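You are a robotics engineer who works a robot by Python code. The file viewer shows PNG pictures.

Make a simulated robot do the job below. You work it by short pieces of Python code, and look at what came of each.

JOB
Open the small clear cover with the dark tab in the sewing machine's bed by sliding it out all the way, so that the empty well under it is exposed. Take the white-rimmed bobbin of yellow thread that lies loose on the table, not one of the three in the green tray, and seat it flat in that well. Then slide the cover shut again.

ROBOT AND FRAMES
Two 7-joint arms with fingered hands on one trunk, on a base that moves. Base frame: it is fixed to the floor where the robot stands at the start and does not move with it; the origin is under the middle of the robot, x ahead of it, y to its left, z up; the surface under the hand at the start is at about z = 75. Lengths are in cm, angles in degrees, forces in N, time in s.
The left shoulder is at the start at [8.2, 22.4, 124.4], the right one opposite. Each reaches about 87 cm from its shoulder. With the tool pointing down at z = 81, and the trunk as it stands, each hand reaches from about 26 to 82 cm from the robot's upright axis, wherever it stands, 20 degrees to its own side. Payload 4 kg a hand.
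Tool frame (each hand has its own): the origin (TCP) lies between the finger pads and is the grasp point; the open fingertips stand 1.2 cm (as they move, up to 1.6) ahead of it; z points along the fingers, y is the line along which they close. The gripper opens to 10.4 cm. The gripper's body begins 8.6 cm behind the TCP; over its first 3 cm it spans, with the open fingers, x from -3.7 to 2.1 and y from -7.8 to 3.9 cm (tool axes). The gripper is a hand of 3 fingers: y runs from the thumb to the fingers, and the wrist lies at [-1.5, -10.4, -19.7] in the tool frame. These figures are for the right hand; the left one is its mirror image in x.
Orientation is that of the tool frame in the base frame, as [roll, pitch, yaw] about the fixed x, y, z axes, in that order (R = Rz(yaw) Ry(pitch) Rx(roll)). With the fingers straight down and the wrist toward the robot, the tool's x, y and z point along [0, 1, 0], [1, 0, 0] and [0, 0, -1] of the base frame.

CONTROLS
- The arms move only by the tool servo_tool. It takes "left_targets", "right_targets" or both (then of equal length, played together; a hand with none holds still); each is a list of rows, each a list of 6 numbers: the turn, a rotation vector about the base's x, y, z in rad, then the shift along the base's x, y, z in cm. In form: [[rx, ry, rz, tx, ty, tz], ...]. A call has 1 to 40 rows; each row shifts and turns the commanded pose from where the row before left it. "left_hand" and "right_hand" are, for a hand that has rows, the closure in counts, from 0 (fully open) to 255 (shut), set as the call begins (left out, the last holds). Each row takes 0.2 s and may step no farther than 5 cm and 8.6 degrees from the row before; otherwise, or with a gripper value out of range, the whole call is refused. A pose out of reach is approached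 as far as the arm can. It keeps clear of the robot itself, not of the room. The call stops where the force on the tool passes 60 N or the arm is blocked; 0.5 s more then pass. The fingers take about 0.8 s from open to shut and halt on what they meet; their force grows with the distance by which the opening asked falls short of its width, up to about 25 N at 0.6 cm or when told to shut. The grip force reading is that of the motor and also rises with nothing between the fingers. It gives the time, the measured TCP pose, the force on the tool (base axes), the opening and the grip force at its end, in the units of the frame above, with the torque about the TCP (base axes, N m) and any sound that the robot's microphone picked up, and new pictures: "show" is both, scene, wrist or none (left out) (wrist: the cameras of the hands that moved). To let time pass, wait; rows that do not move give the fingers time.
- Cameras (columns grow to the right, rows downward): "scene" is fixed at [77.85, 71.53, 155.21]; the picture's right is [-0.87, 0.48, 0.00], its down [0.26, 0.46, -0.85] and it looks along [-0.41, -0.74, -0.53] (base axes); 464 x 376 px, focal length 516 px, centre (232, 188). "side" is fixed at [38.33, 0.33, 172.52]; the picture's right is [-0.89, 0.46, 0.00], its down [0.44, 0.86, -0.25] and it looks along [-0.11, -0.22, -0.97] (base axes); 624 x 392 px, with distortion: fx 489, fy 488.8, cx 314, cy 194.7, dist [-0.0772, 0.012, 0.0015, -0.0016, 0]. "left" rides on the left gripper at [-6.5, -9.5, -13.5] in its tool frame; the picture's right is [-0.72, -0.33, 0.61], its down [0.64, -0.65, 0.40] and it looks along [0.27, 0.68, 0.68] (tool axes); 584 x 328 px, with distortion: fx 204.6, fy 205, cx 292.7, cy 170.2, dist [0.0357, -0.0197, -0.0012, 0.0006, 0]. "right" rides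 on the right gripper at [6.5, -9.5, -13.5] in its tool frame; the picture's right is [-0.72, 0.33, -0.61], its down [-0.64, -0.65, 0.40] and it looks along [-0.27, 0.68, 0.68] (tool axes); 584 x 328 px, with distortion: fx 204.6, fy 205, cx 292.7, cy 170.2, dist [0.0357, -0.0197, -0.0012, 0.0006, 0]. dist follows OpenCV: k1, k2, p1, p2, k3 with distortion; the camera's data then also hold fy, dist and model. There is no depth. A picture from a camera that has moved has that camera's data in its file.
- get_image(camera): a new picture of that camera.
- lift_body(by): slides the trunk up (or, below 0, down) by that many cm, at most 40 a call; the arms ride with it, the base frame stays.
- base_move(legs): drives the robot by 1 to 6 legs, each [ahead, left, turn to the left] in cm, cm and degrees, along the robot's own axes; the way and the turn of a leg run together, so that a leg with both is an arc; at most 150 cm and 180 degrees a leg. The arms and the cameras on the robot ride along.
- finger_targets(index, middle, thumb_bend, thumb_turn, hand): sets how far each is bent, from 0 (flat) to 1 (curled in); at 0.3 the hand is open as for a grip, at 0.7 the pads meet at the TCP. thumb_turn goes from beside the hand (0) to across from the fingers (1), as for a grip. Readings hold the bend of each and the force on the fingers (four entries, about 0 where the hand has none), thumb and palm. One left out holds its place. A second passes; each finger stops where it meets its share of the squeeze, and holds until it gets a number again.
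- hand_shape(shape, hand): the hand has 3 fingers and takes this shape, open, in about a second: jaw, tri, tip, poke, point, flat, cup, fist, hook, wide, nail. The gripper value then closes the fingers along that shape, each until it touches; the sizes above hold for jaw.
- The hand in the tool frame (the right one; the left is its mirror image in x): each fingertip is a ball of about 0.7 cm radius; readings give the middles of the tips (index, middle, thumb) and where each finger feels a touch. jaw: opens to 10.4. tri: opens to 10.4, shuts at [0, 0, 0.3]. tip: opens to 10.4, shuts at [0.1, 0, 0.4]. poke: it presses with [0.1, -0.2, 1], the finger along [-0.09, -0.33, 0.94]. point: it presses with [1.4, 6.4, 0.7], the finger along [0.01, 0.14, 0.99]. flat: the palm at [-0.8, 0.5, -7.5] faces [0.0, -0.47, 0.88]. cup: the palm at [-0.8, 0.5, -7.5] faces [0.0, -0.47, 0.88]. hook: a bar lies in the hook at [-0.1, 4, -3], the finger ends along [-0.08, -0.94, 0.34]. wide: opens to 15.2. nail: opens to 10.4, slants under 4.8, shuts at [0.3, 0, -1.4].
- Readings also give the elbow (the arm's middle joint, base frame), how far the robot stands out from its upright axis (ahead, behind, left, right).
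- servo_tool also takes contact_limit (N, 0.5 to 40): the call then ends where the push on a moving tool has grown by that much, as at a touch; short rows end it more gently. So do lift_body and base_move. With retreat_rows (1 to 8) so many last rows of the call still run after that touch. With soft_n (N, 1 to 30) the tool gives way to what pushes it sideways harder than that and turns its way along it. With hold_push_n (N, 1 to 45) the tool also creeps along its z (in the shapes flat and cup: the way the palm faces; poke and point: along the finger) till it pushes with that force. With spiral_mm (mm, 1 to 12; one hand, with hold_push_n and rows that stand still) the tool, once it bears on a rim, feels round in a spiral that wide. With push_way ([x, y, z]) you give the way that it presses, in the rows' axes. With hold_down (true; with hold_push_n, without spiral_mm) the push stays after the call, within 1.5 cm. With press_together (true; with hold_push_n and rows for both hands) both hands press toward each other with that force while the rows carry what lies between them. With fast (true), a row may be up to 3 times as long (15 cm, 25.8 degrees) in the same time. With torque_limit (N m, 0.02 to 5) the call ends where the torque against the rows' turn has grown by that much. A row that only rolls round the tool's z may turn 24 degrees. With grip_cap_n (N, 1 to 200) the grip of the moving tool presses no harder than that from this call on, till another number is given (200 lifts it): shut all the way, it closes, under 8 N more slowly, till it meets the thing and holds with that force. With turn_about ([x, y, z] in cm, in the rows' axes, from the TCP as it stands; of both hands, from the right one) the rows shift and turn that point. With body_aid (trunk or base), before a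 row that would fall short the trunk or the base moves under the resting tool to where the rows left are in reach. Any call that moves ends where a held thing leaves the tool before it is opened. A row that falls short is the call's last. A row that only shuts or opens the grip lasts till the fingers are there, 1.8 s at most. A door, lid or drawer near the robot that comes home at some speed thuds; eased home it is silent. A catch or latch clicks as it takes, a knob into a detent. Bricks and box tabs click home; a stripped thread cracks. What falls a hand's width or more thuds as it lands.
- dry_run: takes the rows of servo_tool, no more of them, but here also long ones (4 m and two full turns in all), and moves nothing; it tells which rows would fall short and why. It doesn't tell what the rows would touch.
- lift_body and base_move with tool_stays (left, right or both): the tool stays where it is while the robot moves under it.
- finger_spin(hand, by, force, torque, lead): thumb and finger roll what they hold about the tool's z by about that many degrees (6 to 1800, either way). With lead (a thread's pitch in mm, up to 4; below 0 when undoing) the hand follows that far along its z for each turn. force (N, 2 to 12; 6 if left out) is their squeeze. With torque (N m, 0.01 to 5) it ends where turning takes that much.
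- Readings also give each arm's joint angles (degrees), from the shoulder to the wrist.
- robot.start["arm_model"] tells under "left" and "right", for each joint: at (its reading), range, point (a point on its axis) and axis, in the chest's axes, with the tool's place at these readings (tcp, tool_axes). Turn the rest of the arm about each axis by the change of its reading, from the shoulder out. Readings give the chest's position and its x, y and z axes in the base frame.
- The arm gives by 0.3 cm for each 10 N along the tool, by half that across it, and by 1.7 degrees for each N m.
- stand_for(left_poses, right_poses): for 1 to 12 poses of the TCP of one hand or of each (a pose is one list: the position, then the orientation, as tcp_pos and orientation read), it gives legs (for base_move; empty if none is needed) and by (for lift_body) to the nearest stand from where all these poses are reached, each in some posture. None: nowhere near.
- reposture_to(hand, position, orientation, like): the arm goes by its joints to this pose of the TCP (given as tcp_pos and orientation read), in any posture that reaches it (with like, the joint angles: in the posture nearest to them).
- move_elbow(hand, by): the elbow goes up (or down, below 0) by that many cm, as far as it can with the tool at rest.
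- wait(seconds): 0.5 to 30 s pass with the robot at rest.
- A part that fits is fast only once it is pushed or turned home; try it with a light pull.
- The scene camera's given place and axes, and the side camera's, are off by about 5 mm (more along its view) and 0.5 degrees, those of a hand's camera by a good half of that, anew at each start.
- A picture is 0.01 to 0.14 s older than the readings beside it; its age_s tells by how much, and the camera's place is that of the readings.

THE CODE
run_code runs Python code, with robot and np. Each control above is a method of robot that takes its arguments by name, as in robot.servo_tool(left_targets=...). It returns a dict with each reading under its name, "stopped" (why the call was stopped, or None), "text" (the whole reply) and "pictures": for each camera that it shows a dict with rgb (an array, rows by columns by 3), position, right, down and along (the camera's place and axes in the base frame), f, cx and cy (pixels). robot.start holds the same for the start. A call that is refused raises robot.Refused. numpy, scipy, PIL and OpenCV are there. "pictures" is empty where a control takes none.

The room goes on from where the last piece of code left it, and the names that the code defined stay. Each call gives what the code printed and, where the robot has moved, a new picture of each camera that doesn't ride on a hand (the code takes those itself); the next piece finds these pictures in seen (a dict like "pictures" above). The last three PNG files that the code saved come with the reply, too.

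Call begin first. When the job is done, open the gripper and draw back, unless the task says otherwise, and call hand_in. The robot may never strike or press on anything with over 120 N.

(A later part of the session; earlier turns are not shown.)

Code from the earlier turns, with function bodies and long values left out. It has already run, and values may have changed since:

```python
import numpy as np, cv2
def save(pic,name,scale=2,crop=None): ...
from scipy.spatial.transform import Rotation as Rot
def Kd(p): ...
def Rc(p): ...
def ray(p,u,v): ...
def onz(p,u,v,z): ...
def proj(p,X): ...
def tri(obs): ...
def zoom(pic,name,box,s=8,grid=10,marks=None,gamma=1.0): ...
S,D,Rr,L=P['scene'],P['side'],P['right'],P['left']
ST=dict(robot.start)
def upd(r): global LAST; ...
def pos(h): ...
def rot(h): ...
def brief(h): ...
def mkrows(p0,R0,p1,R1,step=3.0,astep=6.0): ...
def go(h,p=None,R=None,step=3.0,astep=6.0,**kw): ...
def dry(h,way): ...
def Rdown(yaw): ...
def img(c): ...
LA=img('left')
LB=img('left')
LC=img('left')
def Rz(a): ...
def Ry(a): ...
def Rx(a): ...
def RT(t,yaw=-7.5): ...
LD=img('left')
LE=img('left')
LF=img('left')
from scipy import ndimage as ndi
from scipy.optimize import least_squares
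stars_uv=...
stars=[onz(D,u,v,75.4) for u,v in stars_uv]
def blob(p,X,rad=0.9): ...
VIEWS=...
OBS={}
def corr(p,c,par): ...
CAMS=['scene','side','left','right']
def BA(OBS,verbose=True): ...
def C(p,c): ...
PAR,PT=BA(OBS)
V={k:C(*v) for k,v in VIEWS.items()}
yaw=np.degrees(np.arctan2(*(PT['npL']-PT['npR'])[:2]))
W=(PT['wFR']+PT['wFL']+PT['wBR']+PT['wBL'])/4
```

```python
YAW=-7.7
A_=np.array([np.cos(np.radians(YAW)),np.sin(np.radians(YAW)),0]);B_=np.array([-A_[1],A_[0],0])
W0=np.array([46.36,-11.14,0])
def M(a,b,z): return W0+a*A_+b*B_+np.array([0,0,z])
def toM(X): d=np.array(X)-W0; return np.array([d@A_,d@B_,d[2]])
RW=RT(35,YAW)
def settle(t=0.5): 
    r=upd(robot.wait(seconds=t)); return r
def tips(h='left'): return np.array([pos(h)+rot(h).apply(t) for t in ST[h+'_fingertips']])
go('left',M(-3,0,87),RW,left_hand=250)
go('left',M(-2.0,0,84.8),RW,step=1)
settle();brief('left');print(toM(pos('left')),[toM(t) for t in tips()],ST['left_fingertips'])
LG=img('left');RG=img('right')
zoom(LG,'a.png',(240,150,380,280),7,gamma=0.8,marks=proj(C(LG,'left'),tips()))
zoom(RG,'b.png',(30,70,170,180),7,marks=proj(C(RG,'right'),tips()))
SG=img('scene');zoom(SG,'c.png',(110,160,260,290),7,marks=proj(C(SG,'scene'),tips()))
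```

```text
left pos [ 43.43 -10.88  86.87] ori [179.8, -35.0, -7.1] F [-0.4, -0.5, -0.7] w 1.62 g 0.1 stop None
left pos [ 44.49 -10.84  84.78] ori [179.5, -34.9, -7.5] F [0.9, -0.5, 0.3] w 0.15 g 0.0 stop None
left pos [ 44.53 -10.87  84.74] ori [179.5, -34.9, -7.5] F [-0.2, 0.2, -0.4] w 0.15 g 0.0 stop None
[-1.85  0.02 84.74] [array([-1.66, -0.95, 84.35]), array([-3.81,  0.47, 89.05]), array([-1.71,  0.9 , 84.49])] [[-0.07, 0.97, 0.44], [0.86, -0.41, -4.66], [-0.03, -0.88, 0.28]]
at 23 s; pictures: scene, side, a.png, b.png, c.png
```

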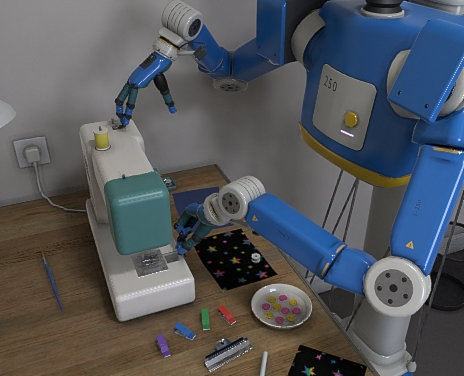

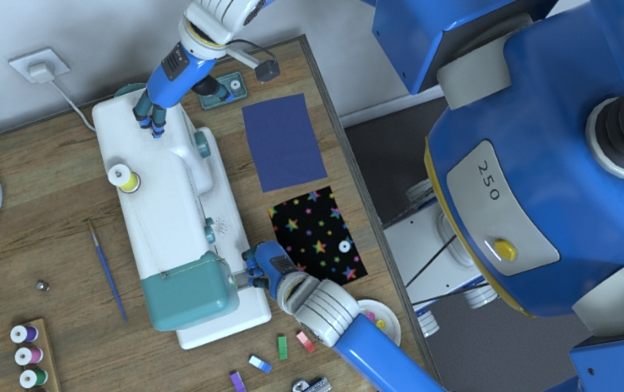

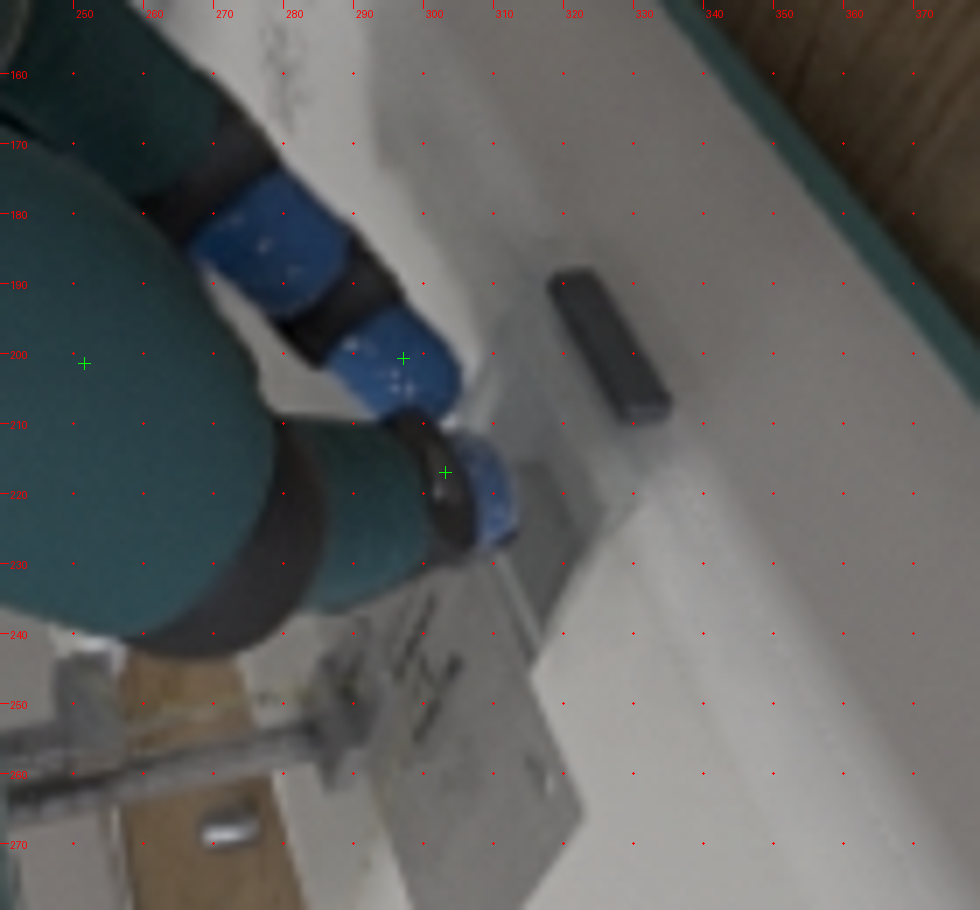

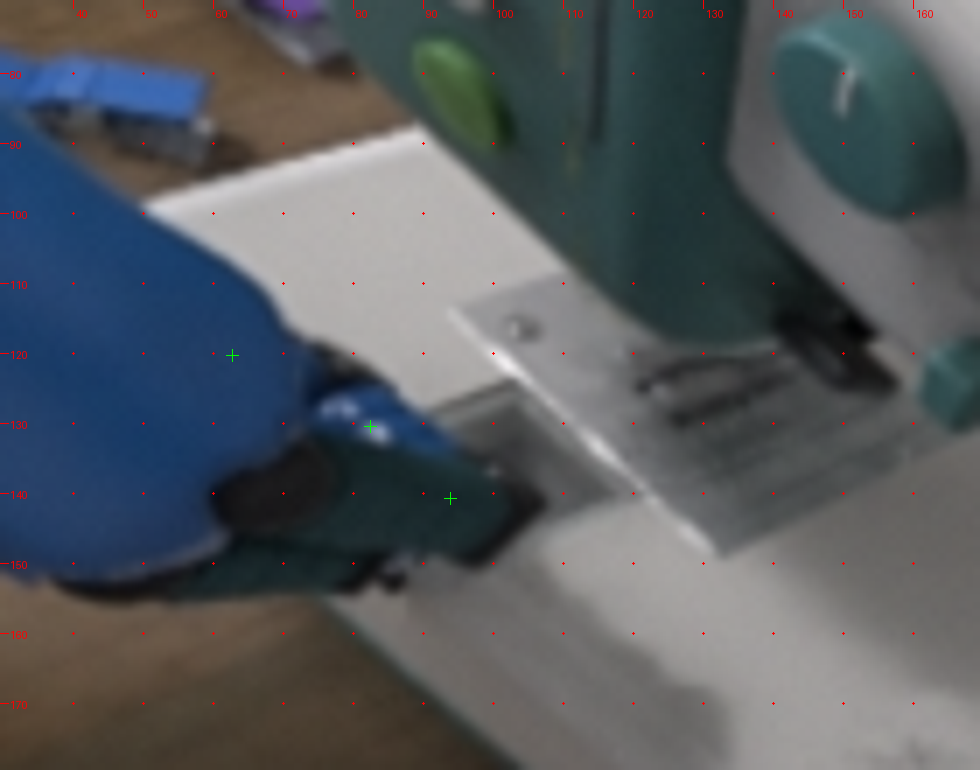

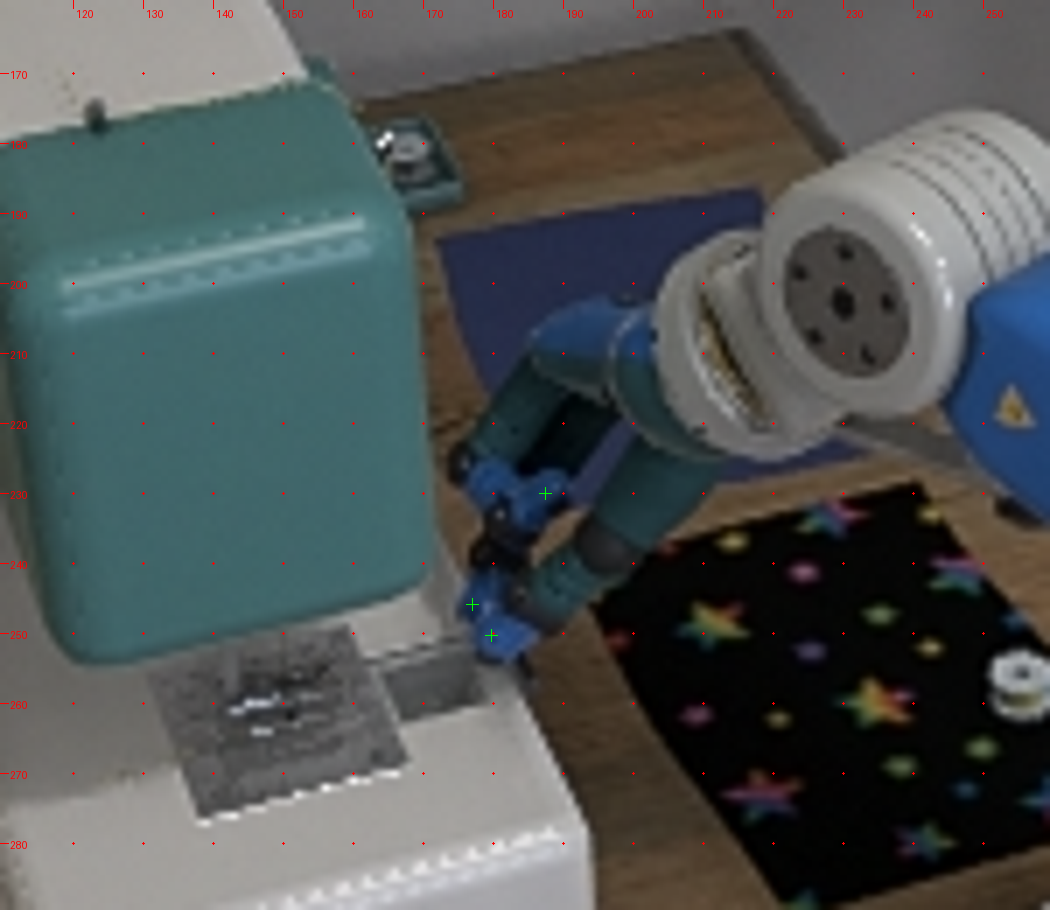

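```python
r=upd(robot.servo_tool(left_targets=[[0,0,0,0,0,-0.1]]*16,contact_limit=2.0));print(r['text'][:900])
settle();brief('left');print(toM(pos('left')),[toM(t) for t in tips()],ST['left_finger forces'])
LH=img('left')
zoom(LH,'a.png',(240,150,380,280),7,gamma=0.8,marks=proj(C(LH,'left'),tips()))
```

```text
clock: 25.7
left_tcp_pos: [44.33, -10.81, 83.72]
left_orientation: [179.5, -34.9, -7.5]
left_ft_force: [0.8, 0.5, 1.3]
left_moment: [-0.02, -0.04, -0.04]
left_gripper_width: 0.08
left_grasp_force: 0.1
left_shape: tip
left_bend: [0.68, 0.93, 0.7, 1.0]
left_finger forces: [1.9, 0.0, 0.0, 0.1, 0.0, 0.2]
left_fingertips: [[-0.15, 0.77, 0.41], [0.86, -0.41, -4.66], [-0.03, -0.88, 0.28]]
left_touch: [[-0.38, 0.93, 1.29], -, -]
left_joint angles: [24.5, 20.3, -56.8, 108.7, 24.5, -53.0, -39.4]
left_elbow: [22.7, 30.21, 96.69]
right_tcp_pos: [40.59, -33.48, 106.64]
right_orientation: [-179.9, -0.1, 90.0]
right_ft_force: [-0.6, 0.4, 0.2]
right_moment: [-0.01, 0.0, -0.01]
right_gripper_width: 10.35
right_grasp_force: 0.1
right_shape: jaw
right_bend: [0.3, 0.3, 0.3, 0.97]
right_finger forces: [0.0, 0.0, 0.1, 0.0, 0.1, 0.1]
right_fingertips: [[0.58, 5.77, 0.31], [-1.12, 5.91, 0.48], [0.07, -5.86, 0.2
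left pos [ 44.34 -10.79  83.73] ori [179.5, -34.9, -7.5] F [-0.1, -0.4, 1.3] w 0.07 g 0.1 stop None
[-2.05  0.08 83.73] [array([-1.94, -0.7 , 83.31]), array([-4.01,  0.52, 88.04]), array([-1.91,  0.95, 83.48])] [1.5, 0.1, 0.0, 0.1, 0.1, 0.0]
at 26 s; pictures: scene, side, a.png
```

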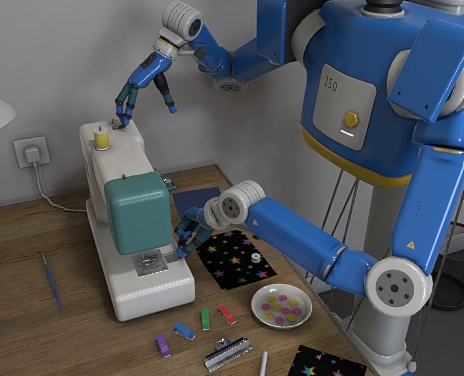

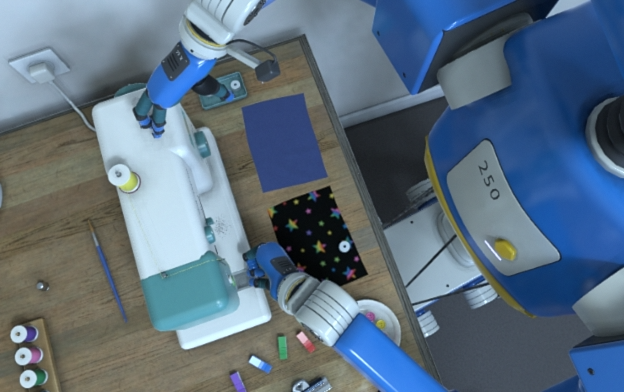

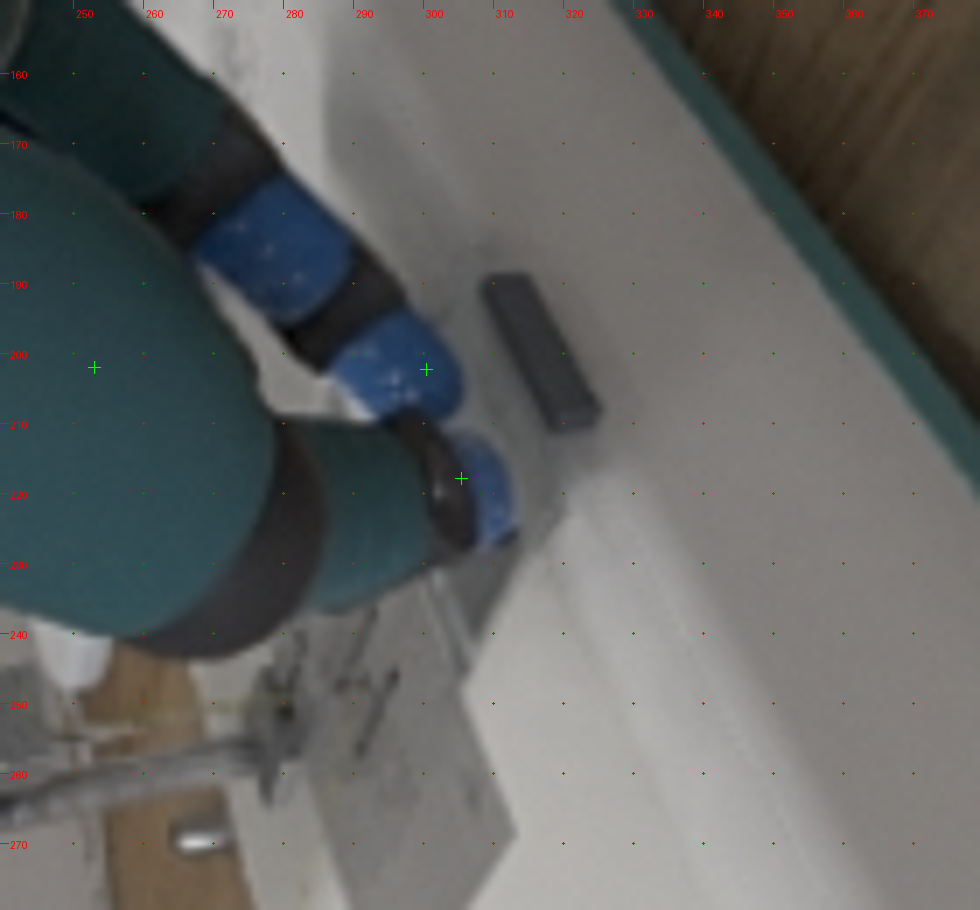

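```python
def lin(d,n): return [[0,0,0]+list(map(float,np.array(d)/n))]*n
Z=[[0,0,0,0,0,0]]
r=upd(robot.servo_tool(left_targets=Z*4+lin(-1.5*A_,10)+Z*2,hold_push_n=3.5,push_way=[0,0,-1]))
print(r['stopped'],[l for l in r['text'].split('\n') if not l.startswith('right')])
print(toM(pos('left')))
LI=img('left')
zoom(LI,'a.png',(240,150,380,280),7,gamma=0.8)
```

```text
None ['clock: 29.8', 'left_tcp_pos: [42.97, -10.6, 83.75]', 'left_orientation: [179.6, -35.1, -7.5]', 'left_ft_force: [0.9, 0.5, 3.0]', 'left_mean force: [0.73, 0.55, 3.8]', 'left_moment: [-0.03, -0.04, 0.01]', 'left_gripper_width: 0.13', 'left_grasp_force: 0.1', 'left_shape: tip', 'left_bend: [0.68, 0.93, 0.69, 1.0]', 'left_finger forces: [3.0, 0.0, 0.0, 0.0, 0.1, 0.0]', 'left_fingertips: [[-0.15, 0.77, 0.41], [0.86, -0.41, -4.66], [-0.03, -0.88, 0.28]]', 'left_touch: [[-0.39, 1.03, 1.28], -, -]', 'left_joint angles: [22.7, 20.9, -57.5, 111.2, 22.5, -53.7, -38.5]', 'left_elbow: [21.81, 30.8, 96.35]', "left joints allow a turn about the tool's z of: [210.0, -40.0]", 'trunk travel left (down, up): [-65.5, 28.5]', 'robot x, y, heading: [0.24, 0.05, 0.1]', 'stands out: [48.3, 30.7, 37.2, 57.6]', 'chest position: [0.13, -0.22, 123.83]', 'chest axes: [[1.0, 0.0, -0.0015], [0.0, 1.0, 0.0012], [0.0015, -0.0012, 1.0]]']
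[-3.43  0.08 83.75]
at 30 s; pictures: scene, side, a.png
```

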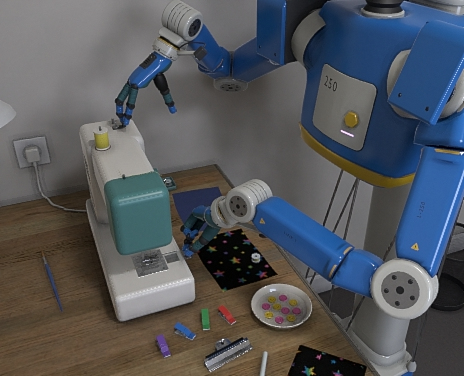

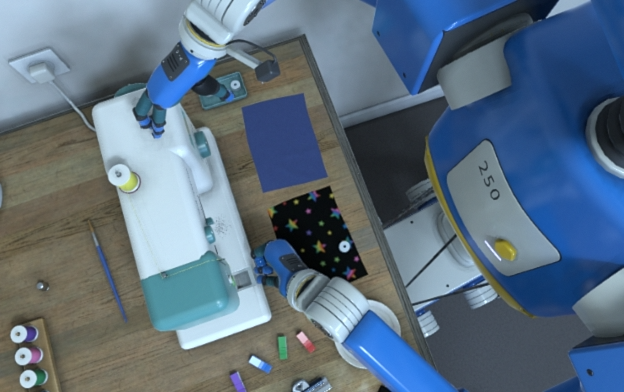

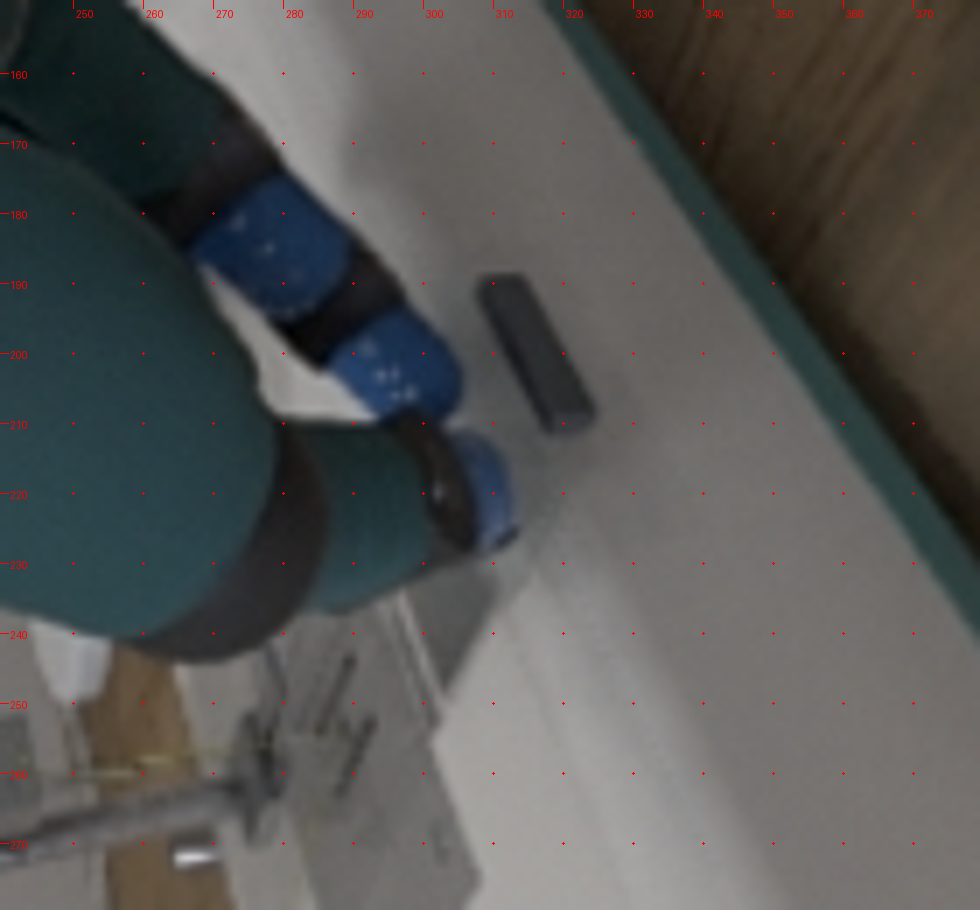

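```python
def darkc(p,box=(295,178,340,222)):
    g=p['rgb'][box[1]:box[3],box[0]:box[2]].astype(float)
    gg=g.mean(2); m=(gg<0.62*np.median(gg))&(np.abs(g[...,2]-g[...,0])<18)
    lab,n=ndi.label(m)
    i=1+np.argmax([np.sum(lab==k) for k in range(1,n+1)])
    cy,cx=ndi.center_of_mass(lab==i); return np.array([cx+box[0],cy+box[1]]),int((lab==i).sum())
print(darkc(LH),darkc(LI))
c0=darkc(LI)[0]
for k in range(6):
    r=upd(robot.servo_tool(left_targets=lin(-0.5*A_,4)+Z*3,hold_push_n=3.5,push_way=[0,0,-1]))
    LI=img('left');c=darkc(LI)
    print(toM(pos('left')),r['left_mean force'],r['left_finger forces'],c,r['stopped'],r.get('sound'))
    if np.linalg.norm(c[0]-c0)>1.5 or r['left_mean force'][0]>2.2: break
zoom(LI,'a.png',(240,150,380,300),7,gamma=0.8)
zoom(img('right'),'b.png',(20,70,170,190),7)
```

```text
(array([316.42, 199.88]), 196) (array([315.85, 200.16]), 198)
[-3.9   0.09 83.81] [0.65, 0.23, 3.66] [3.6, 0.0, 0.0, 0.0, 0.0, 0.0] (array([316.03, 200.41]), 189) None None
[-4.46  0.11 83.83] [0.13, -0.28, 3.21] [3.1, 0.1, 0.0, 0.0, 0.0, 0.0] (array([315.78, 200.23]), 188) None None
[-4.86  0.11 83.73] [0.34, -0.98, 3.01] [3.0, 0.1, 0.1, 0.0, 0.3, 0.1] (array([315.37, 200.55]), 185) None None
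[-5.28 -0.06 83.69] [0.78, -0.27, 3.42] [2.9, 0.0, 0.0, 0.0, 0.1, 0.0] (array([333.75, 186.8 ]), 211) None None
at 37 s; pictures: scene, side, a.png, b.png
```

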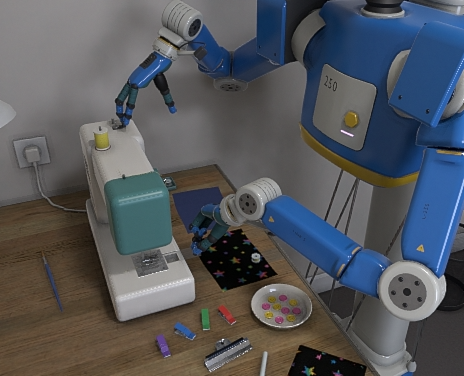

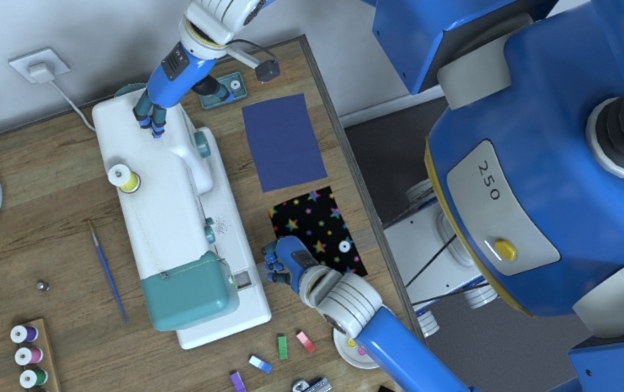

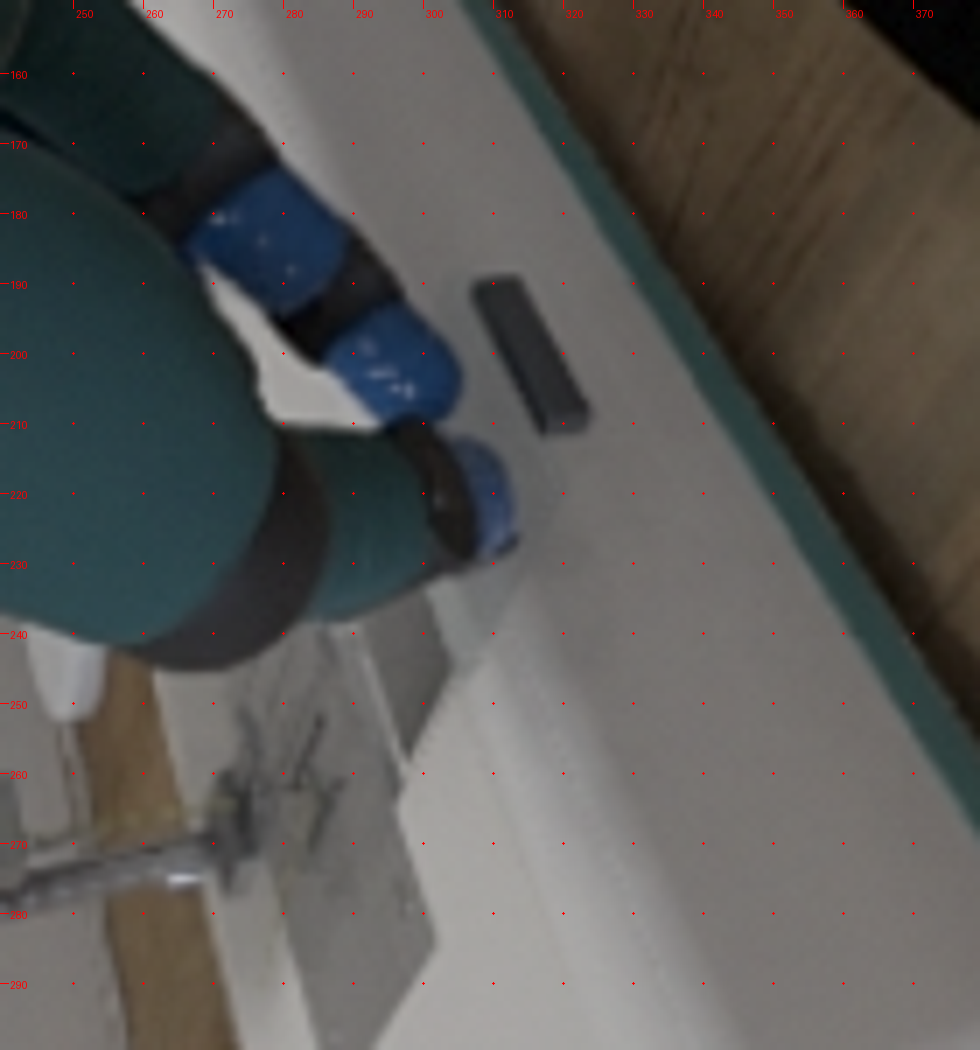

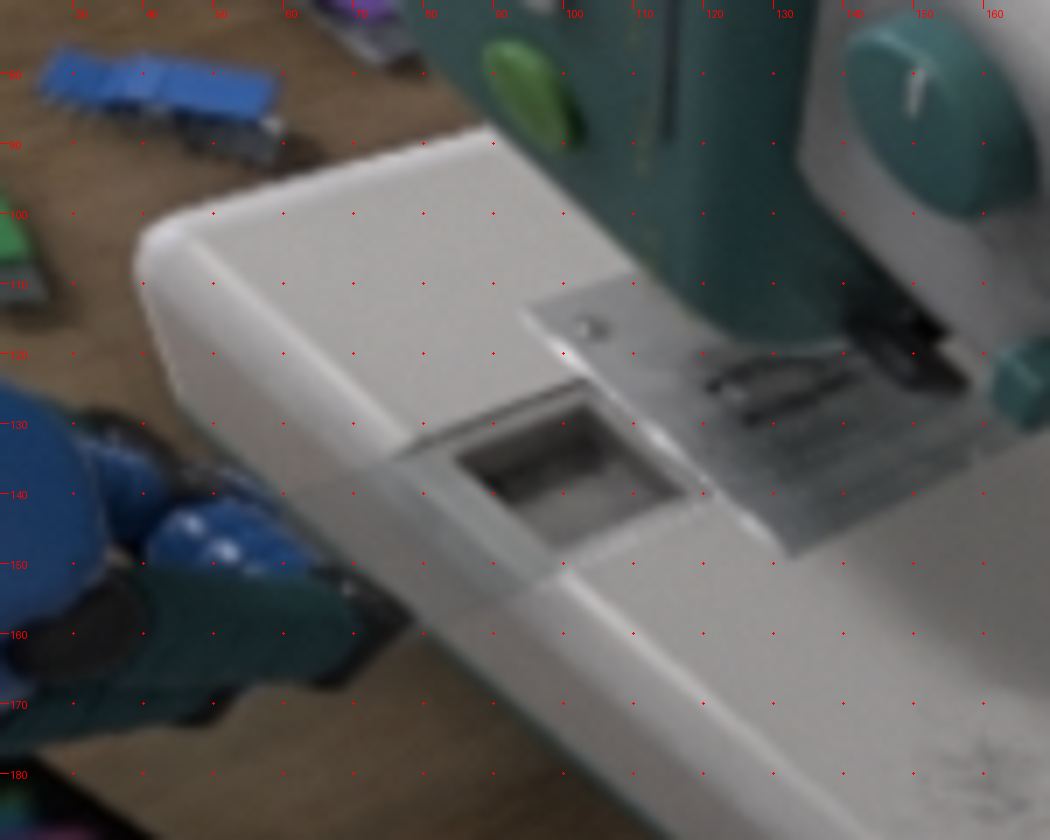

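```python
bx=(300,184,327,216)
c0=darkc(LI,bx);print(c0)
for k in range(4):
    r=upd(robot.servo_tool(left_targets=lin(-0.3*A_,3)+Z*3,hold_push_n=3.5,push_way=[0,0,-1]))
    LI=img('left');c=darkc(LI,bx)
    print(toM(pos('left')),r['left_mean force'],r['left_finger forces'],c,r['stopped'],r.get('sound'))
    if np.linalg.norm(c[0]-c0[0])>1.5 or r['left_mean force'][0]>2.2: break
zoom(LI,'a.png',(240,150,380,300),7,gamma=0.8)
zoom(img('right'),'b.png',(20,70,170,190),7)
```

```text
(array([315.24, 200.5 ]), 177)
[-5.53  0.06 83.68] [1.02, -0.05, 3.06] [2.6, 0.1, 0.0, 0.1, 0.0, 0.0] (array([314.22, 202.55]), 173) None None
at 38 s; pictures: scene, side, a.png, b.png
```

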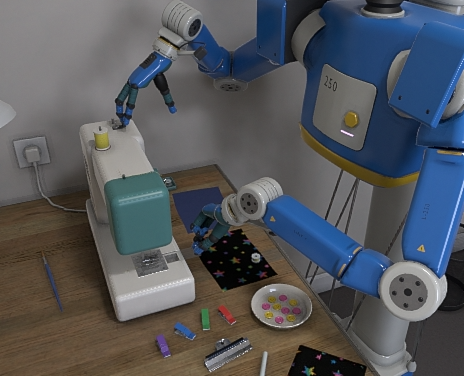

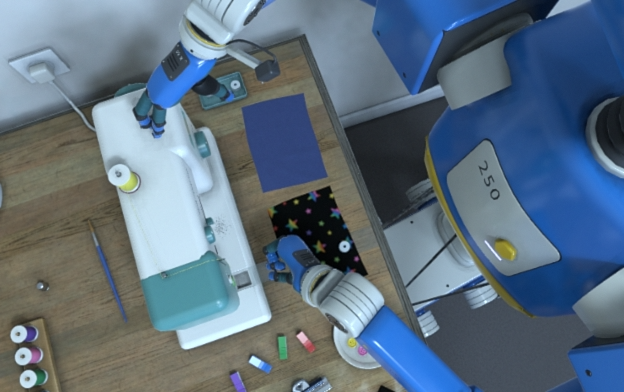

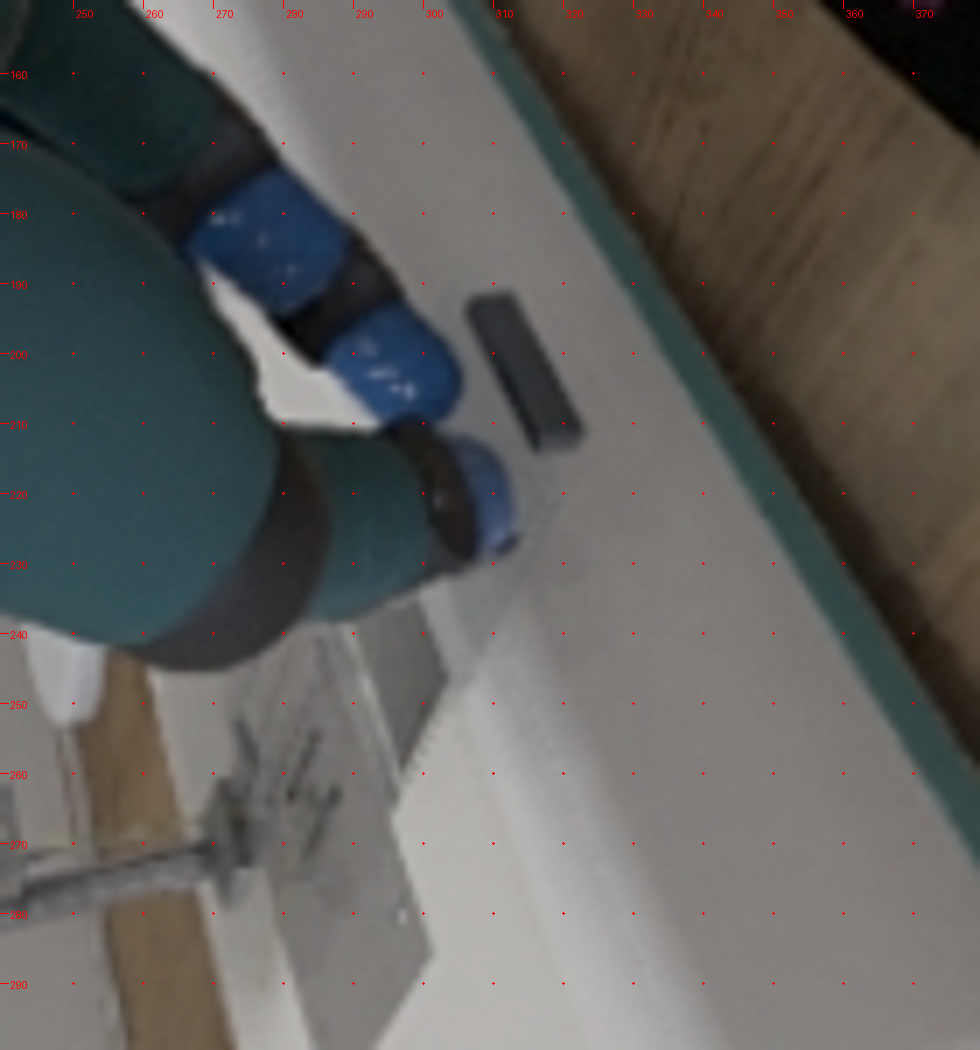

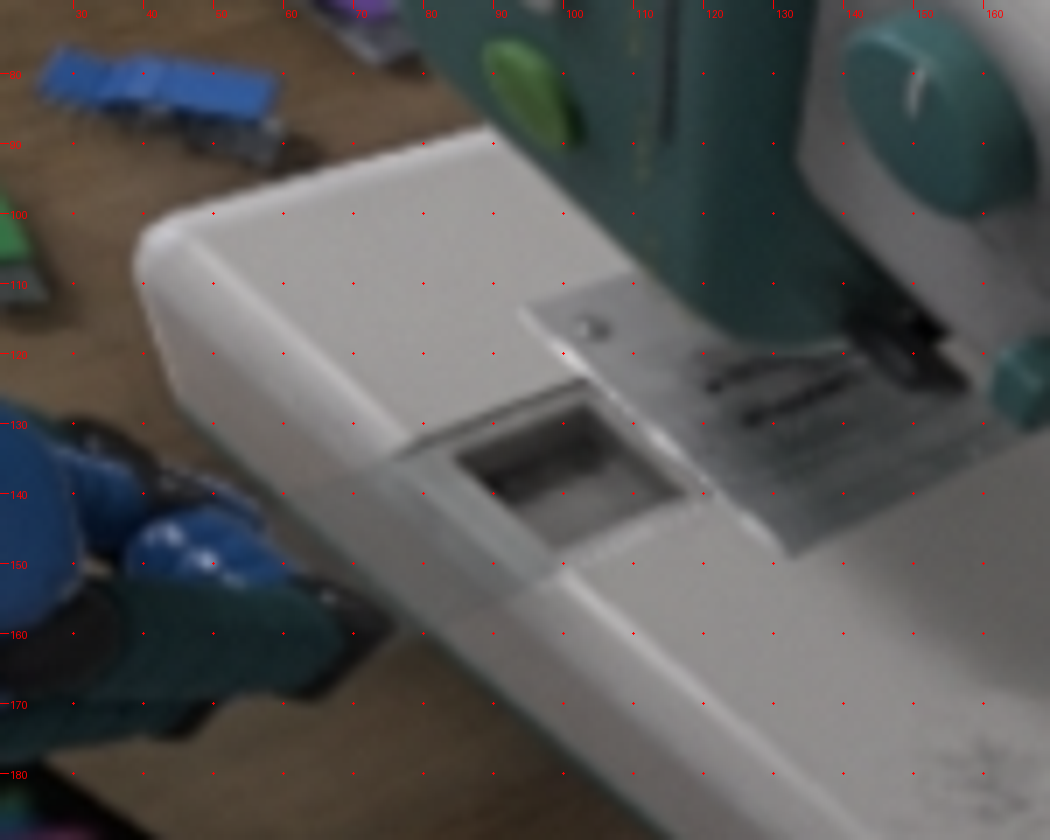

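```python
c0=darkc(LI,bx)
r=upd(robot.servo_tool(left_targets=Z*4+lin(-0.3*A_,3)+Z*2,hold_push_n=6,push_way=[0,0,-1]))
LJ=img('left');c=darkc(LJ,bx)
print(toM(pos('left')),r['left_mean force'],r['left_ft_force'],r['left_finger forces'],c0,c,r['stopped'],r.get('sound'))
zoom(LJ,'a.png',(240,150,380,300),7,gamma=0.8)
zoom(img('right'),'b.png',(20,70,170,190),7)
```

```text
[-5.8   0.16 83.68] [1.71, 1.18, 6.4] [1.0, 1.4, 6.8] [6.2, 0.0, 0.0, 0.0, 0.1, 0.0] (array([314.22, 202.55]), 173) (array([313.49, 204.75]), 182) None None
at 41 s; pictures: scene, side, a.png, b.png
```

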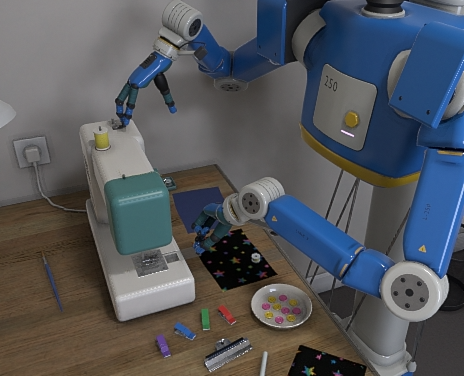

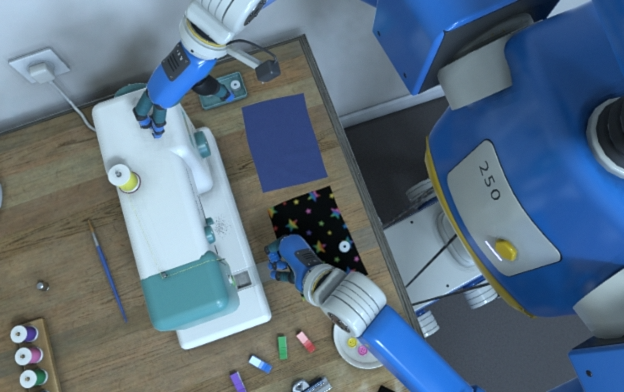

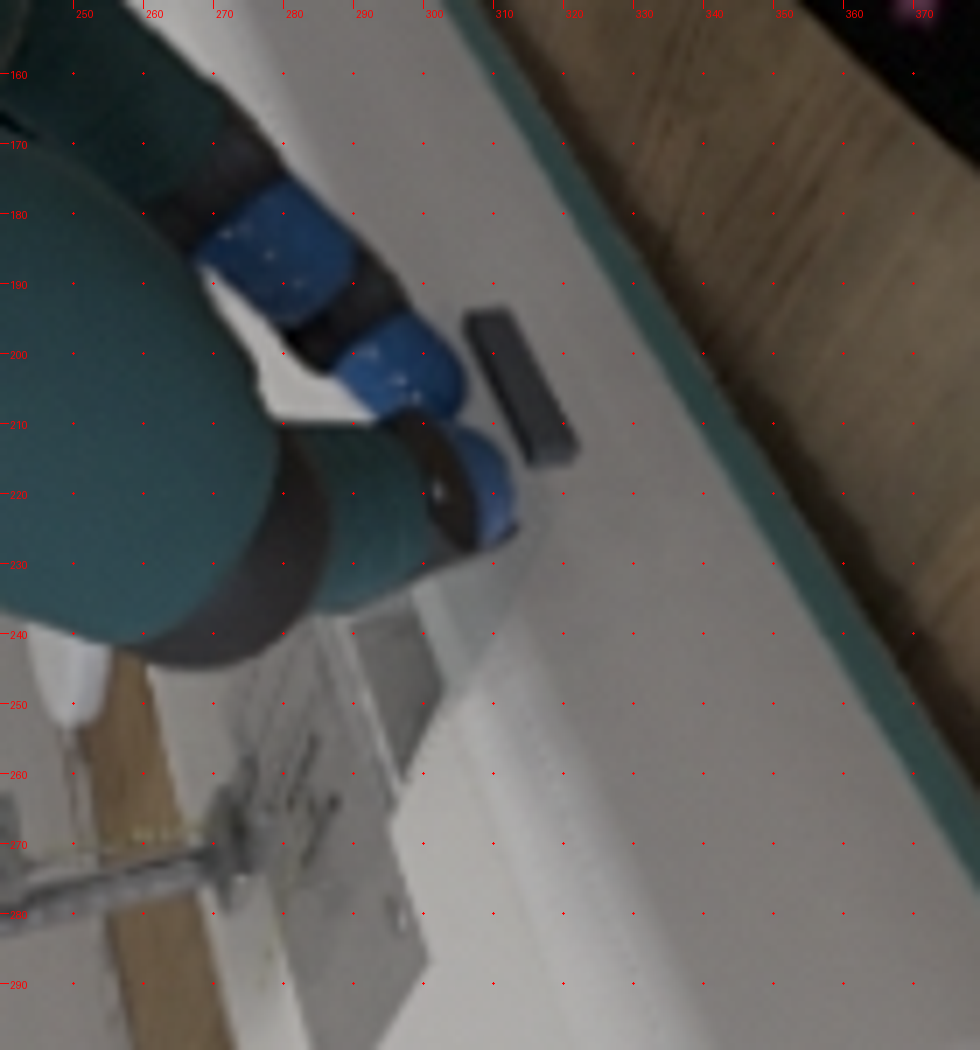

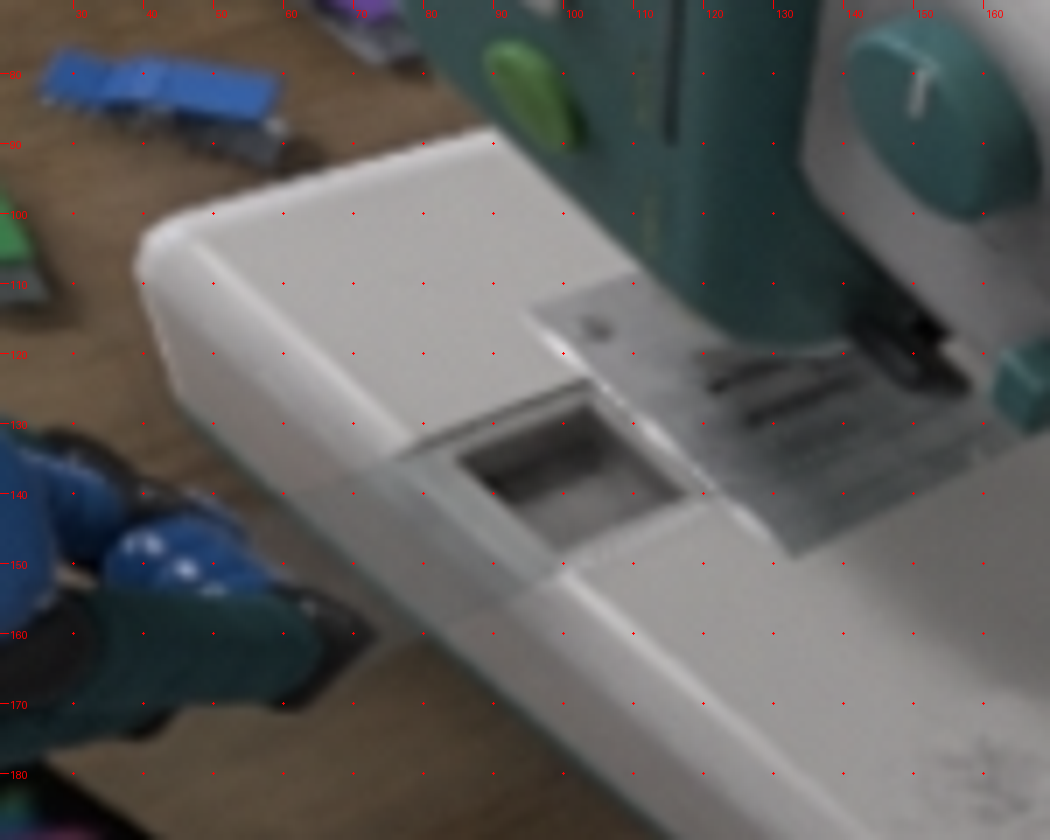

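```python
go('left',pos('left')+[0,0,2.5],None,step=0.6)
go('left',M(-3.8,-4.5,88.5),RW);settle(0.8)
LK=img('left');RK=img('right');DK=img('side')
zoom(LK,'a.png',(325,205,425,310),10,gamma=0.8)
go('left',M(-8,3,90),RW);settle(0.8)
RK=img('right');DK=img('side');SK=img('scene')
zoom(RK,'b.png',(35,105,140,180),10)
zoom(DK,'c.png',(220,250,290,305),14)
```

```text
left pos [ 40.4  -10.18  86.01] ori [179.9, -35.1, -8.0] F [1.0, 0.1, 0.1] w 0.17 g 0.0 stop None
left pos [ 42.13 -15.14  88.44] ori [-179.8, -35.0, -7.8] F [-0.6, -0.3, -0.8] w 0.17 g 0.1 stop None
left pos [38.89 -7.19 90.03] ori [-180.0, -35.0, -7.8] F [-0.6, 0.2, 0.2] w 0.17 g 0.1 stop None
at 46 s; pictures: scene, side, a.png, b.png, c.png
```

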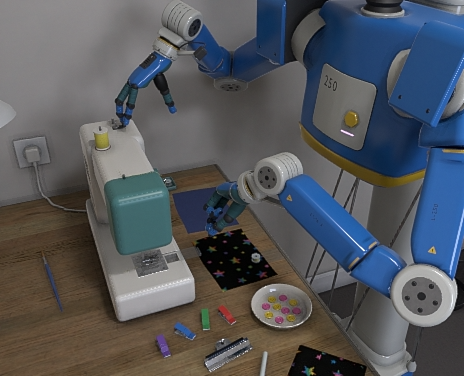

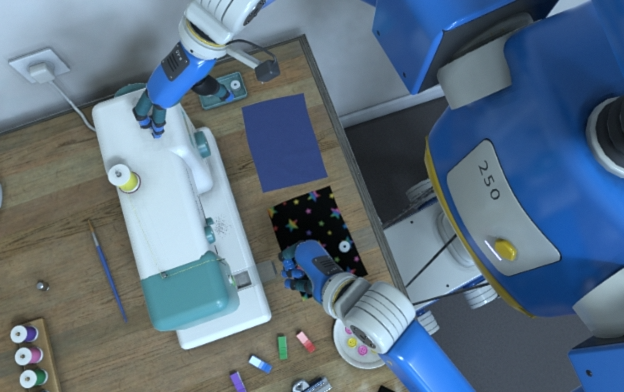

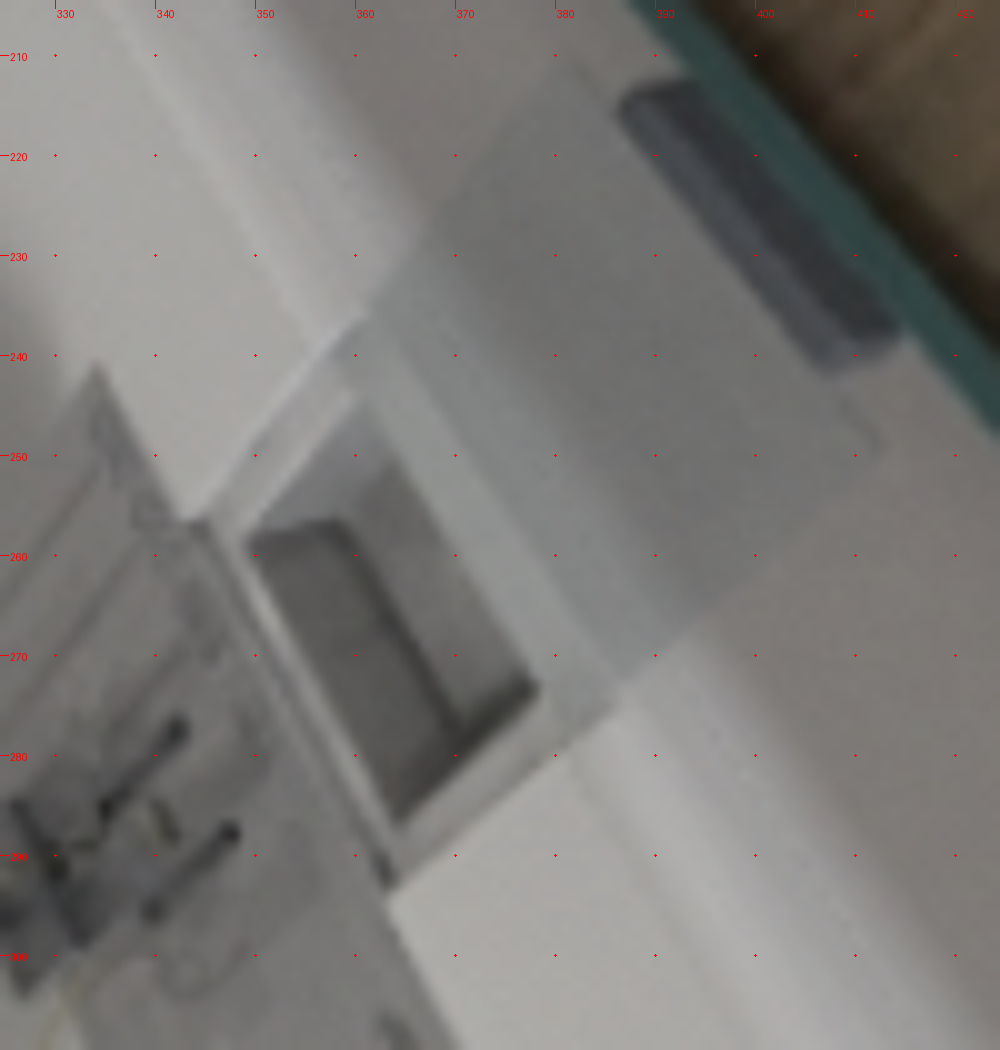

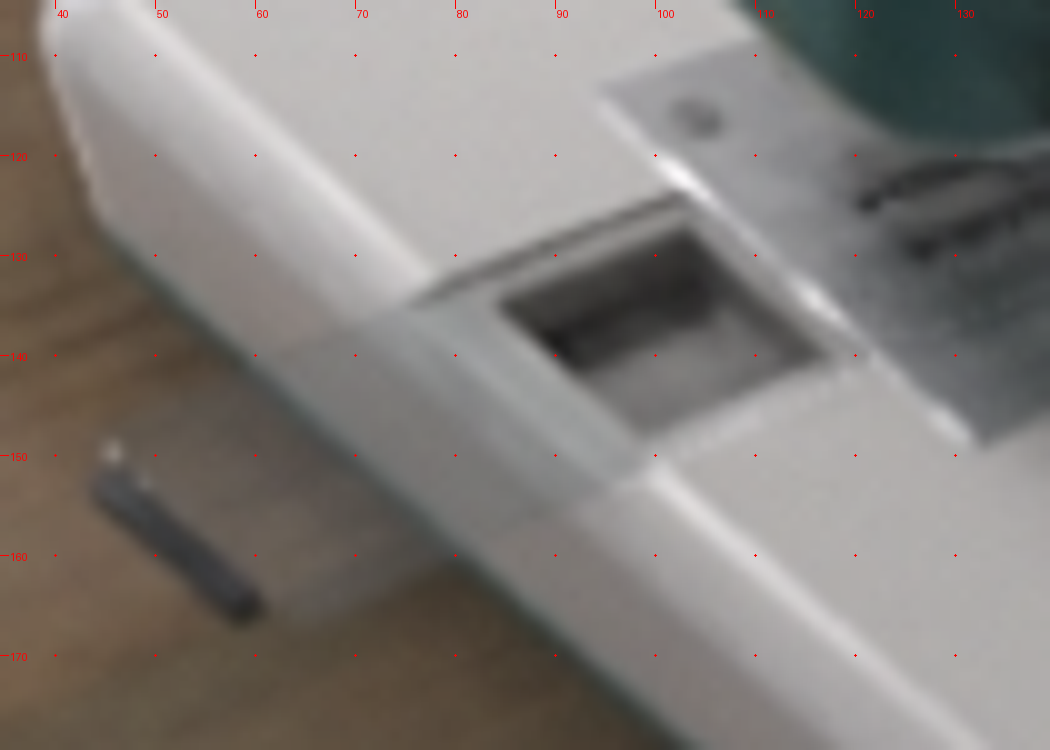

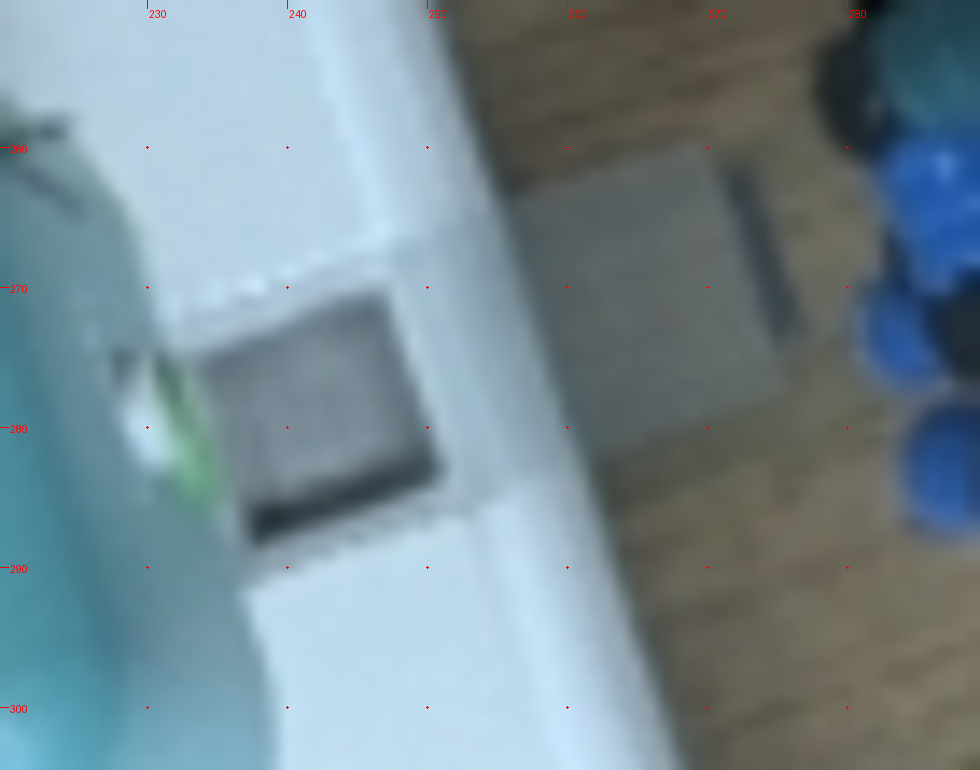

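```python
lk,rk,dk=C(LK,'left'),C(RK,'right'),C(DK,'side')
for nm,o in {'topback-':[(lk,386,215.5),(rk,61,165)],'topback+':[(lk,407.5,242),(rk,46.5,151)],'FL':[(lk,378.5,273.5),(rk,84,135),(dk,251.3,283.3)],'FR':[(lk,360.3,244),(rk,99,148),(dk,247,270)],'BR':[(lk,348.6,258.7),(rk,117.5,140.3),(dk,233.5,275)],'BL':[(lk,364.3,287),(rk,103,127),(dk,237.3,288.7)]}.items():
    X,e=tri(o);print(nm,toM(X),np.array(e))
print('closed tab',toM([43.45,-12.02,82.48]),toM([43.86,-9.6,82.46]))
BOB=PT['bob'].copy()
go('left',[30,-9,86],RW,left_hand=160)
go('left',[26.2,-8.6,81],RW);settle(0.8)
print(ST['left_elbow'],ST['left_joint angles'],ST['left_fingertips'])
LM=img('left');save(LM,'a.png',2)
zoom(LM,'b.png',(280,170,380,270),10,marks=proj(C(LM,'left'),[BOB]))
```

```text
topback- [-5.99 -1.32 82.64] [0.1 0.1]
topback+ [-5.96  1.06 82.68] [0.03 0.03]
FL [-1.35  1.22 82.53] [0.05 0.04 0.05]
FR [-1.35 -1.42 82.57] [0.05 0.02 0.04]
BR [ 1.29 -1.41 82.55] [0.04 0.05 0.07]
BL [ 1.33  1.28 82.54] [0.01 0.05 0.05]
closed tab [-2.77 -1.26 82.48] [-2.68  1.19 82.46]
left pos [29.89 -8.89 86.02] ori [179.6, -34.7, -7.5] F [-0.5, -0.3, 0.5] w 3.84 g 0.1 stop None
left pos [26.31 -8.59 81.13] ori [-179.8, -35.4, -8.0] F [-0.1, -0.4, -0.2] w 3.84 g 0.0 stop None
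[9.38, 33.91, 94.36] [2.3, 26.0, -71.4, 126.9, -4.2, -55.1, -30.8] [[-0.05, 2.55, 0.4], [0.86, -0.41, -4.66], [0.01, -2.76, 0.31]]
at 50 s; pictures: scene, side, a.png, b.png
```

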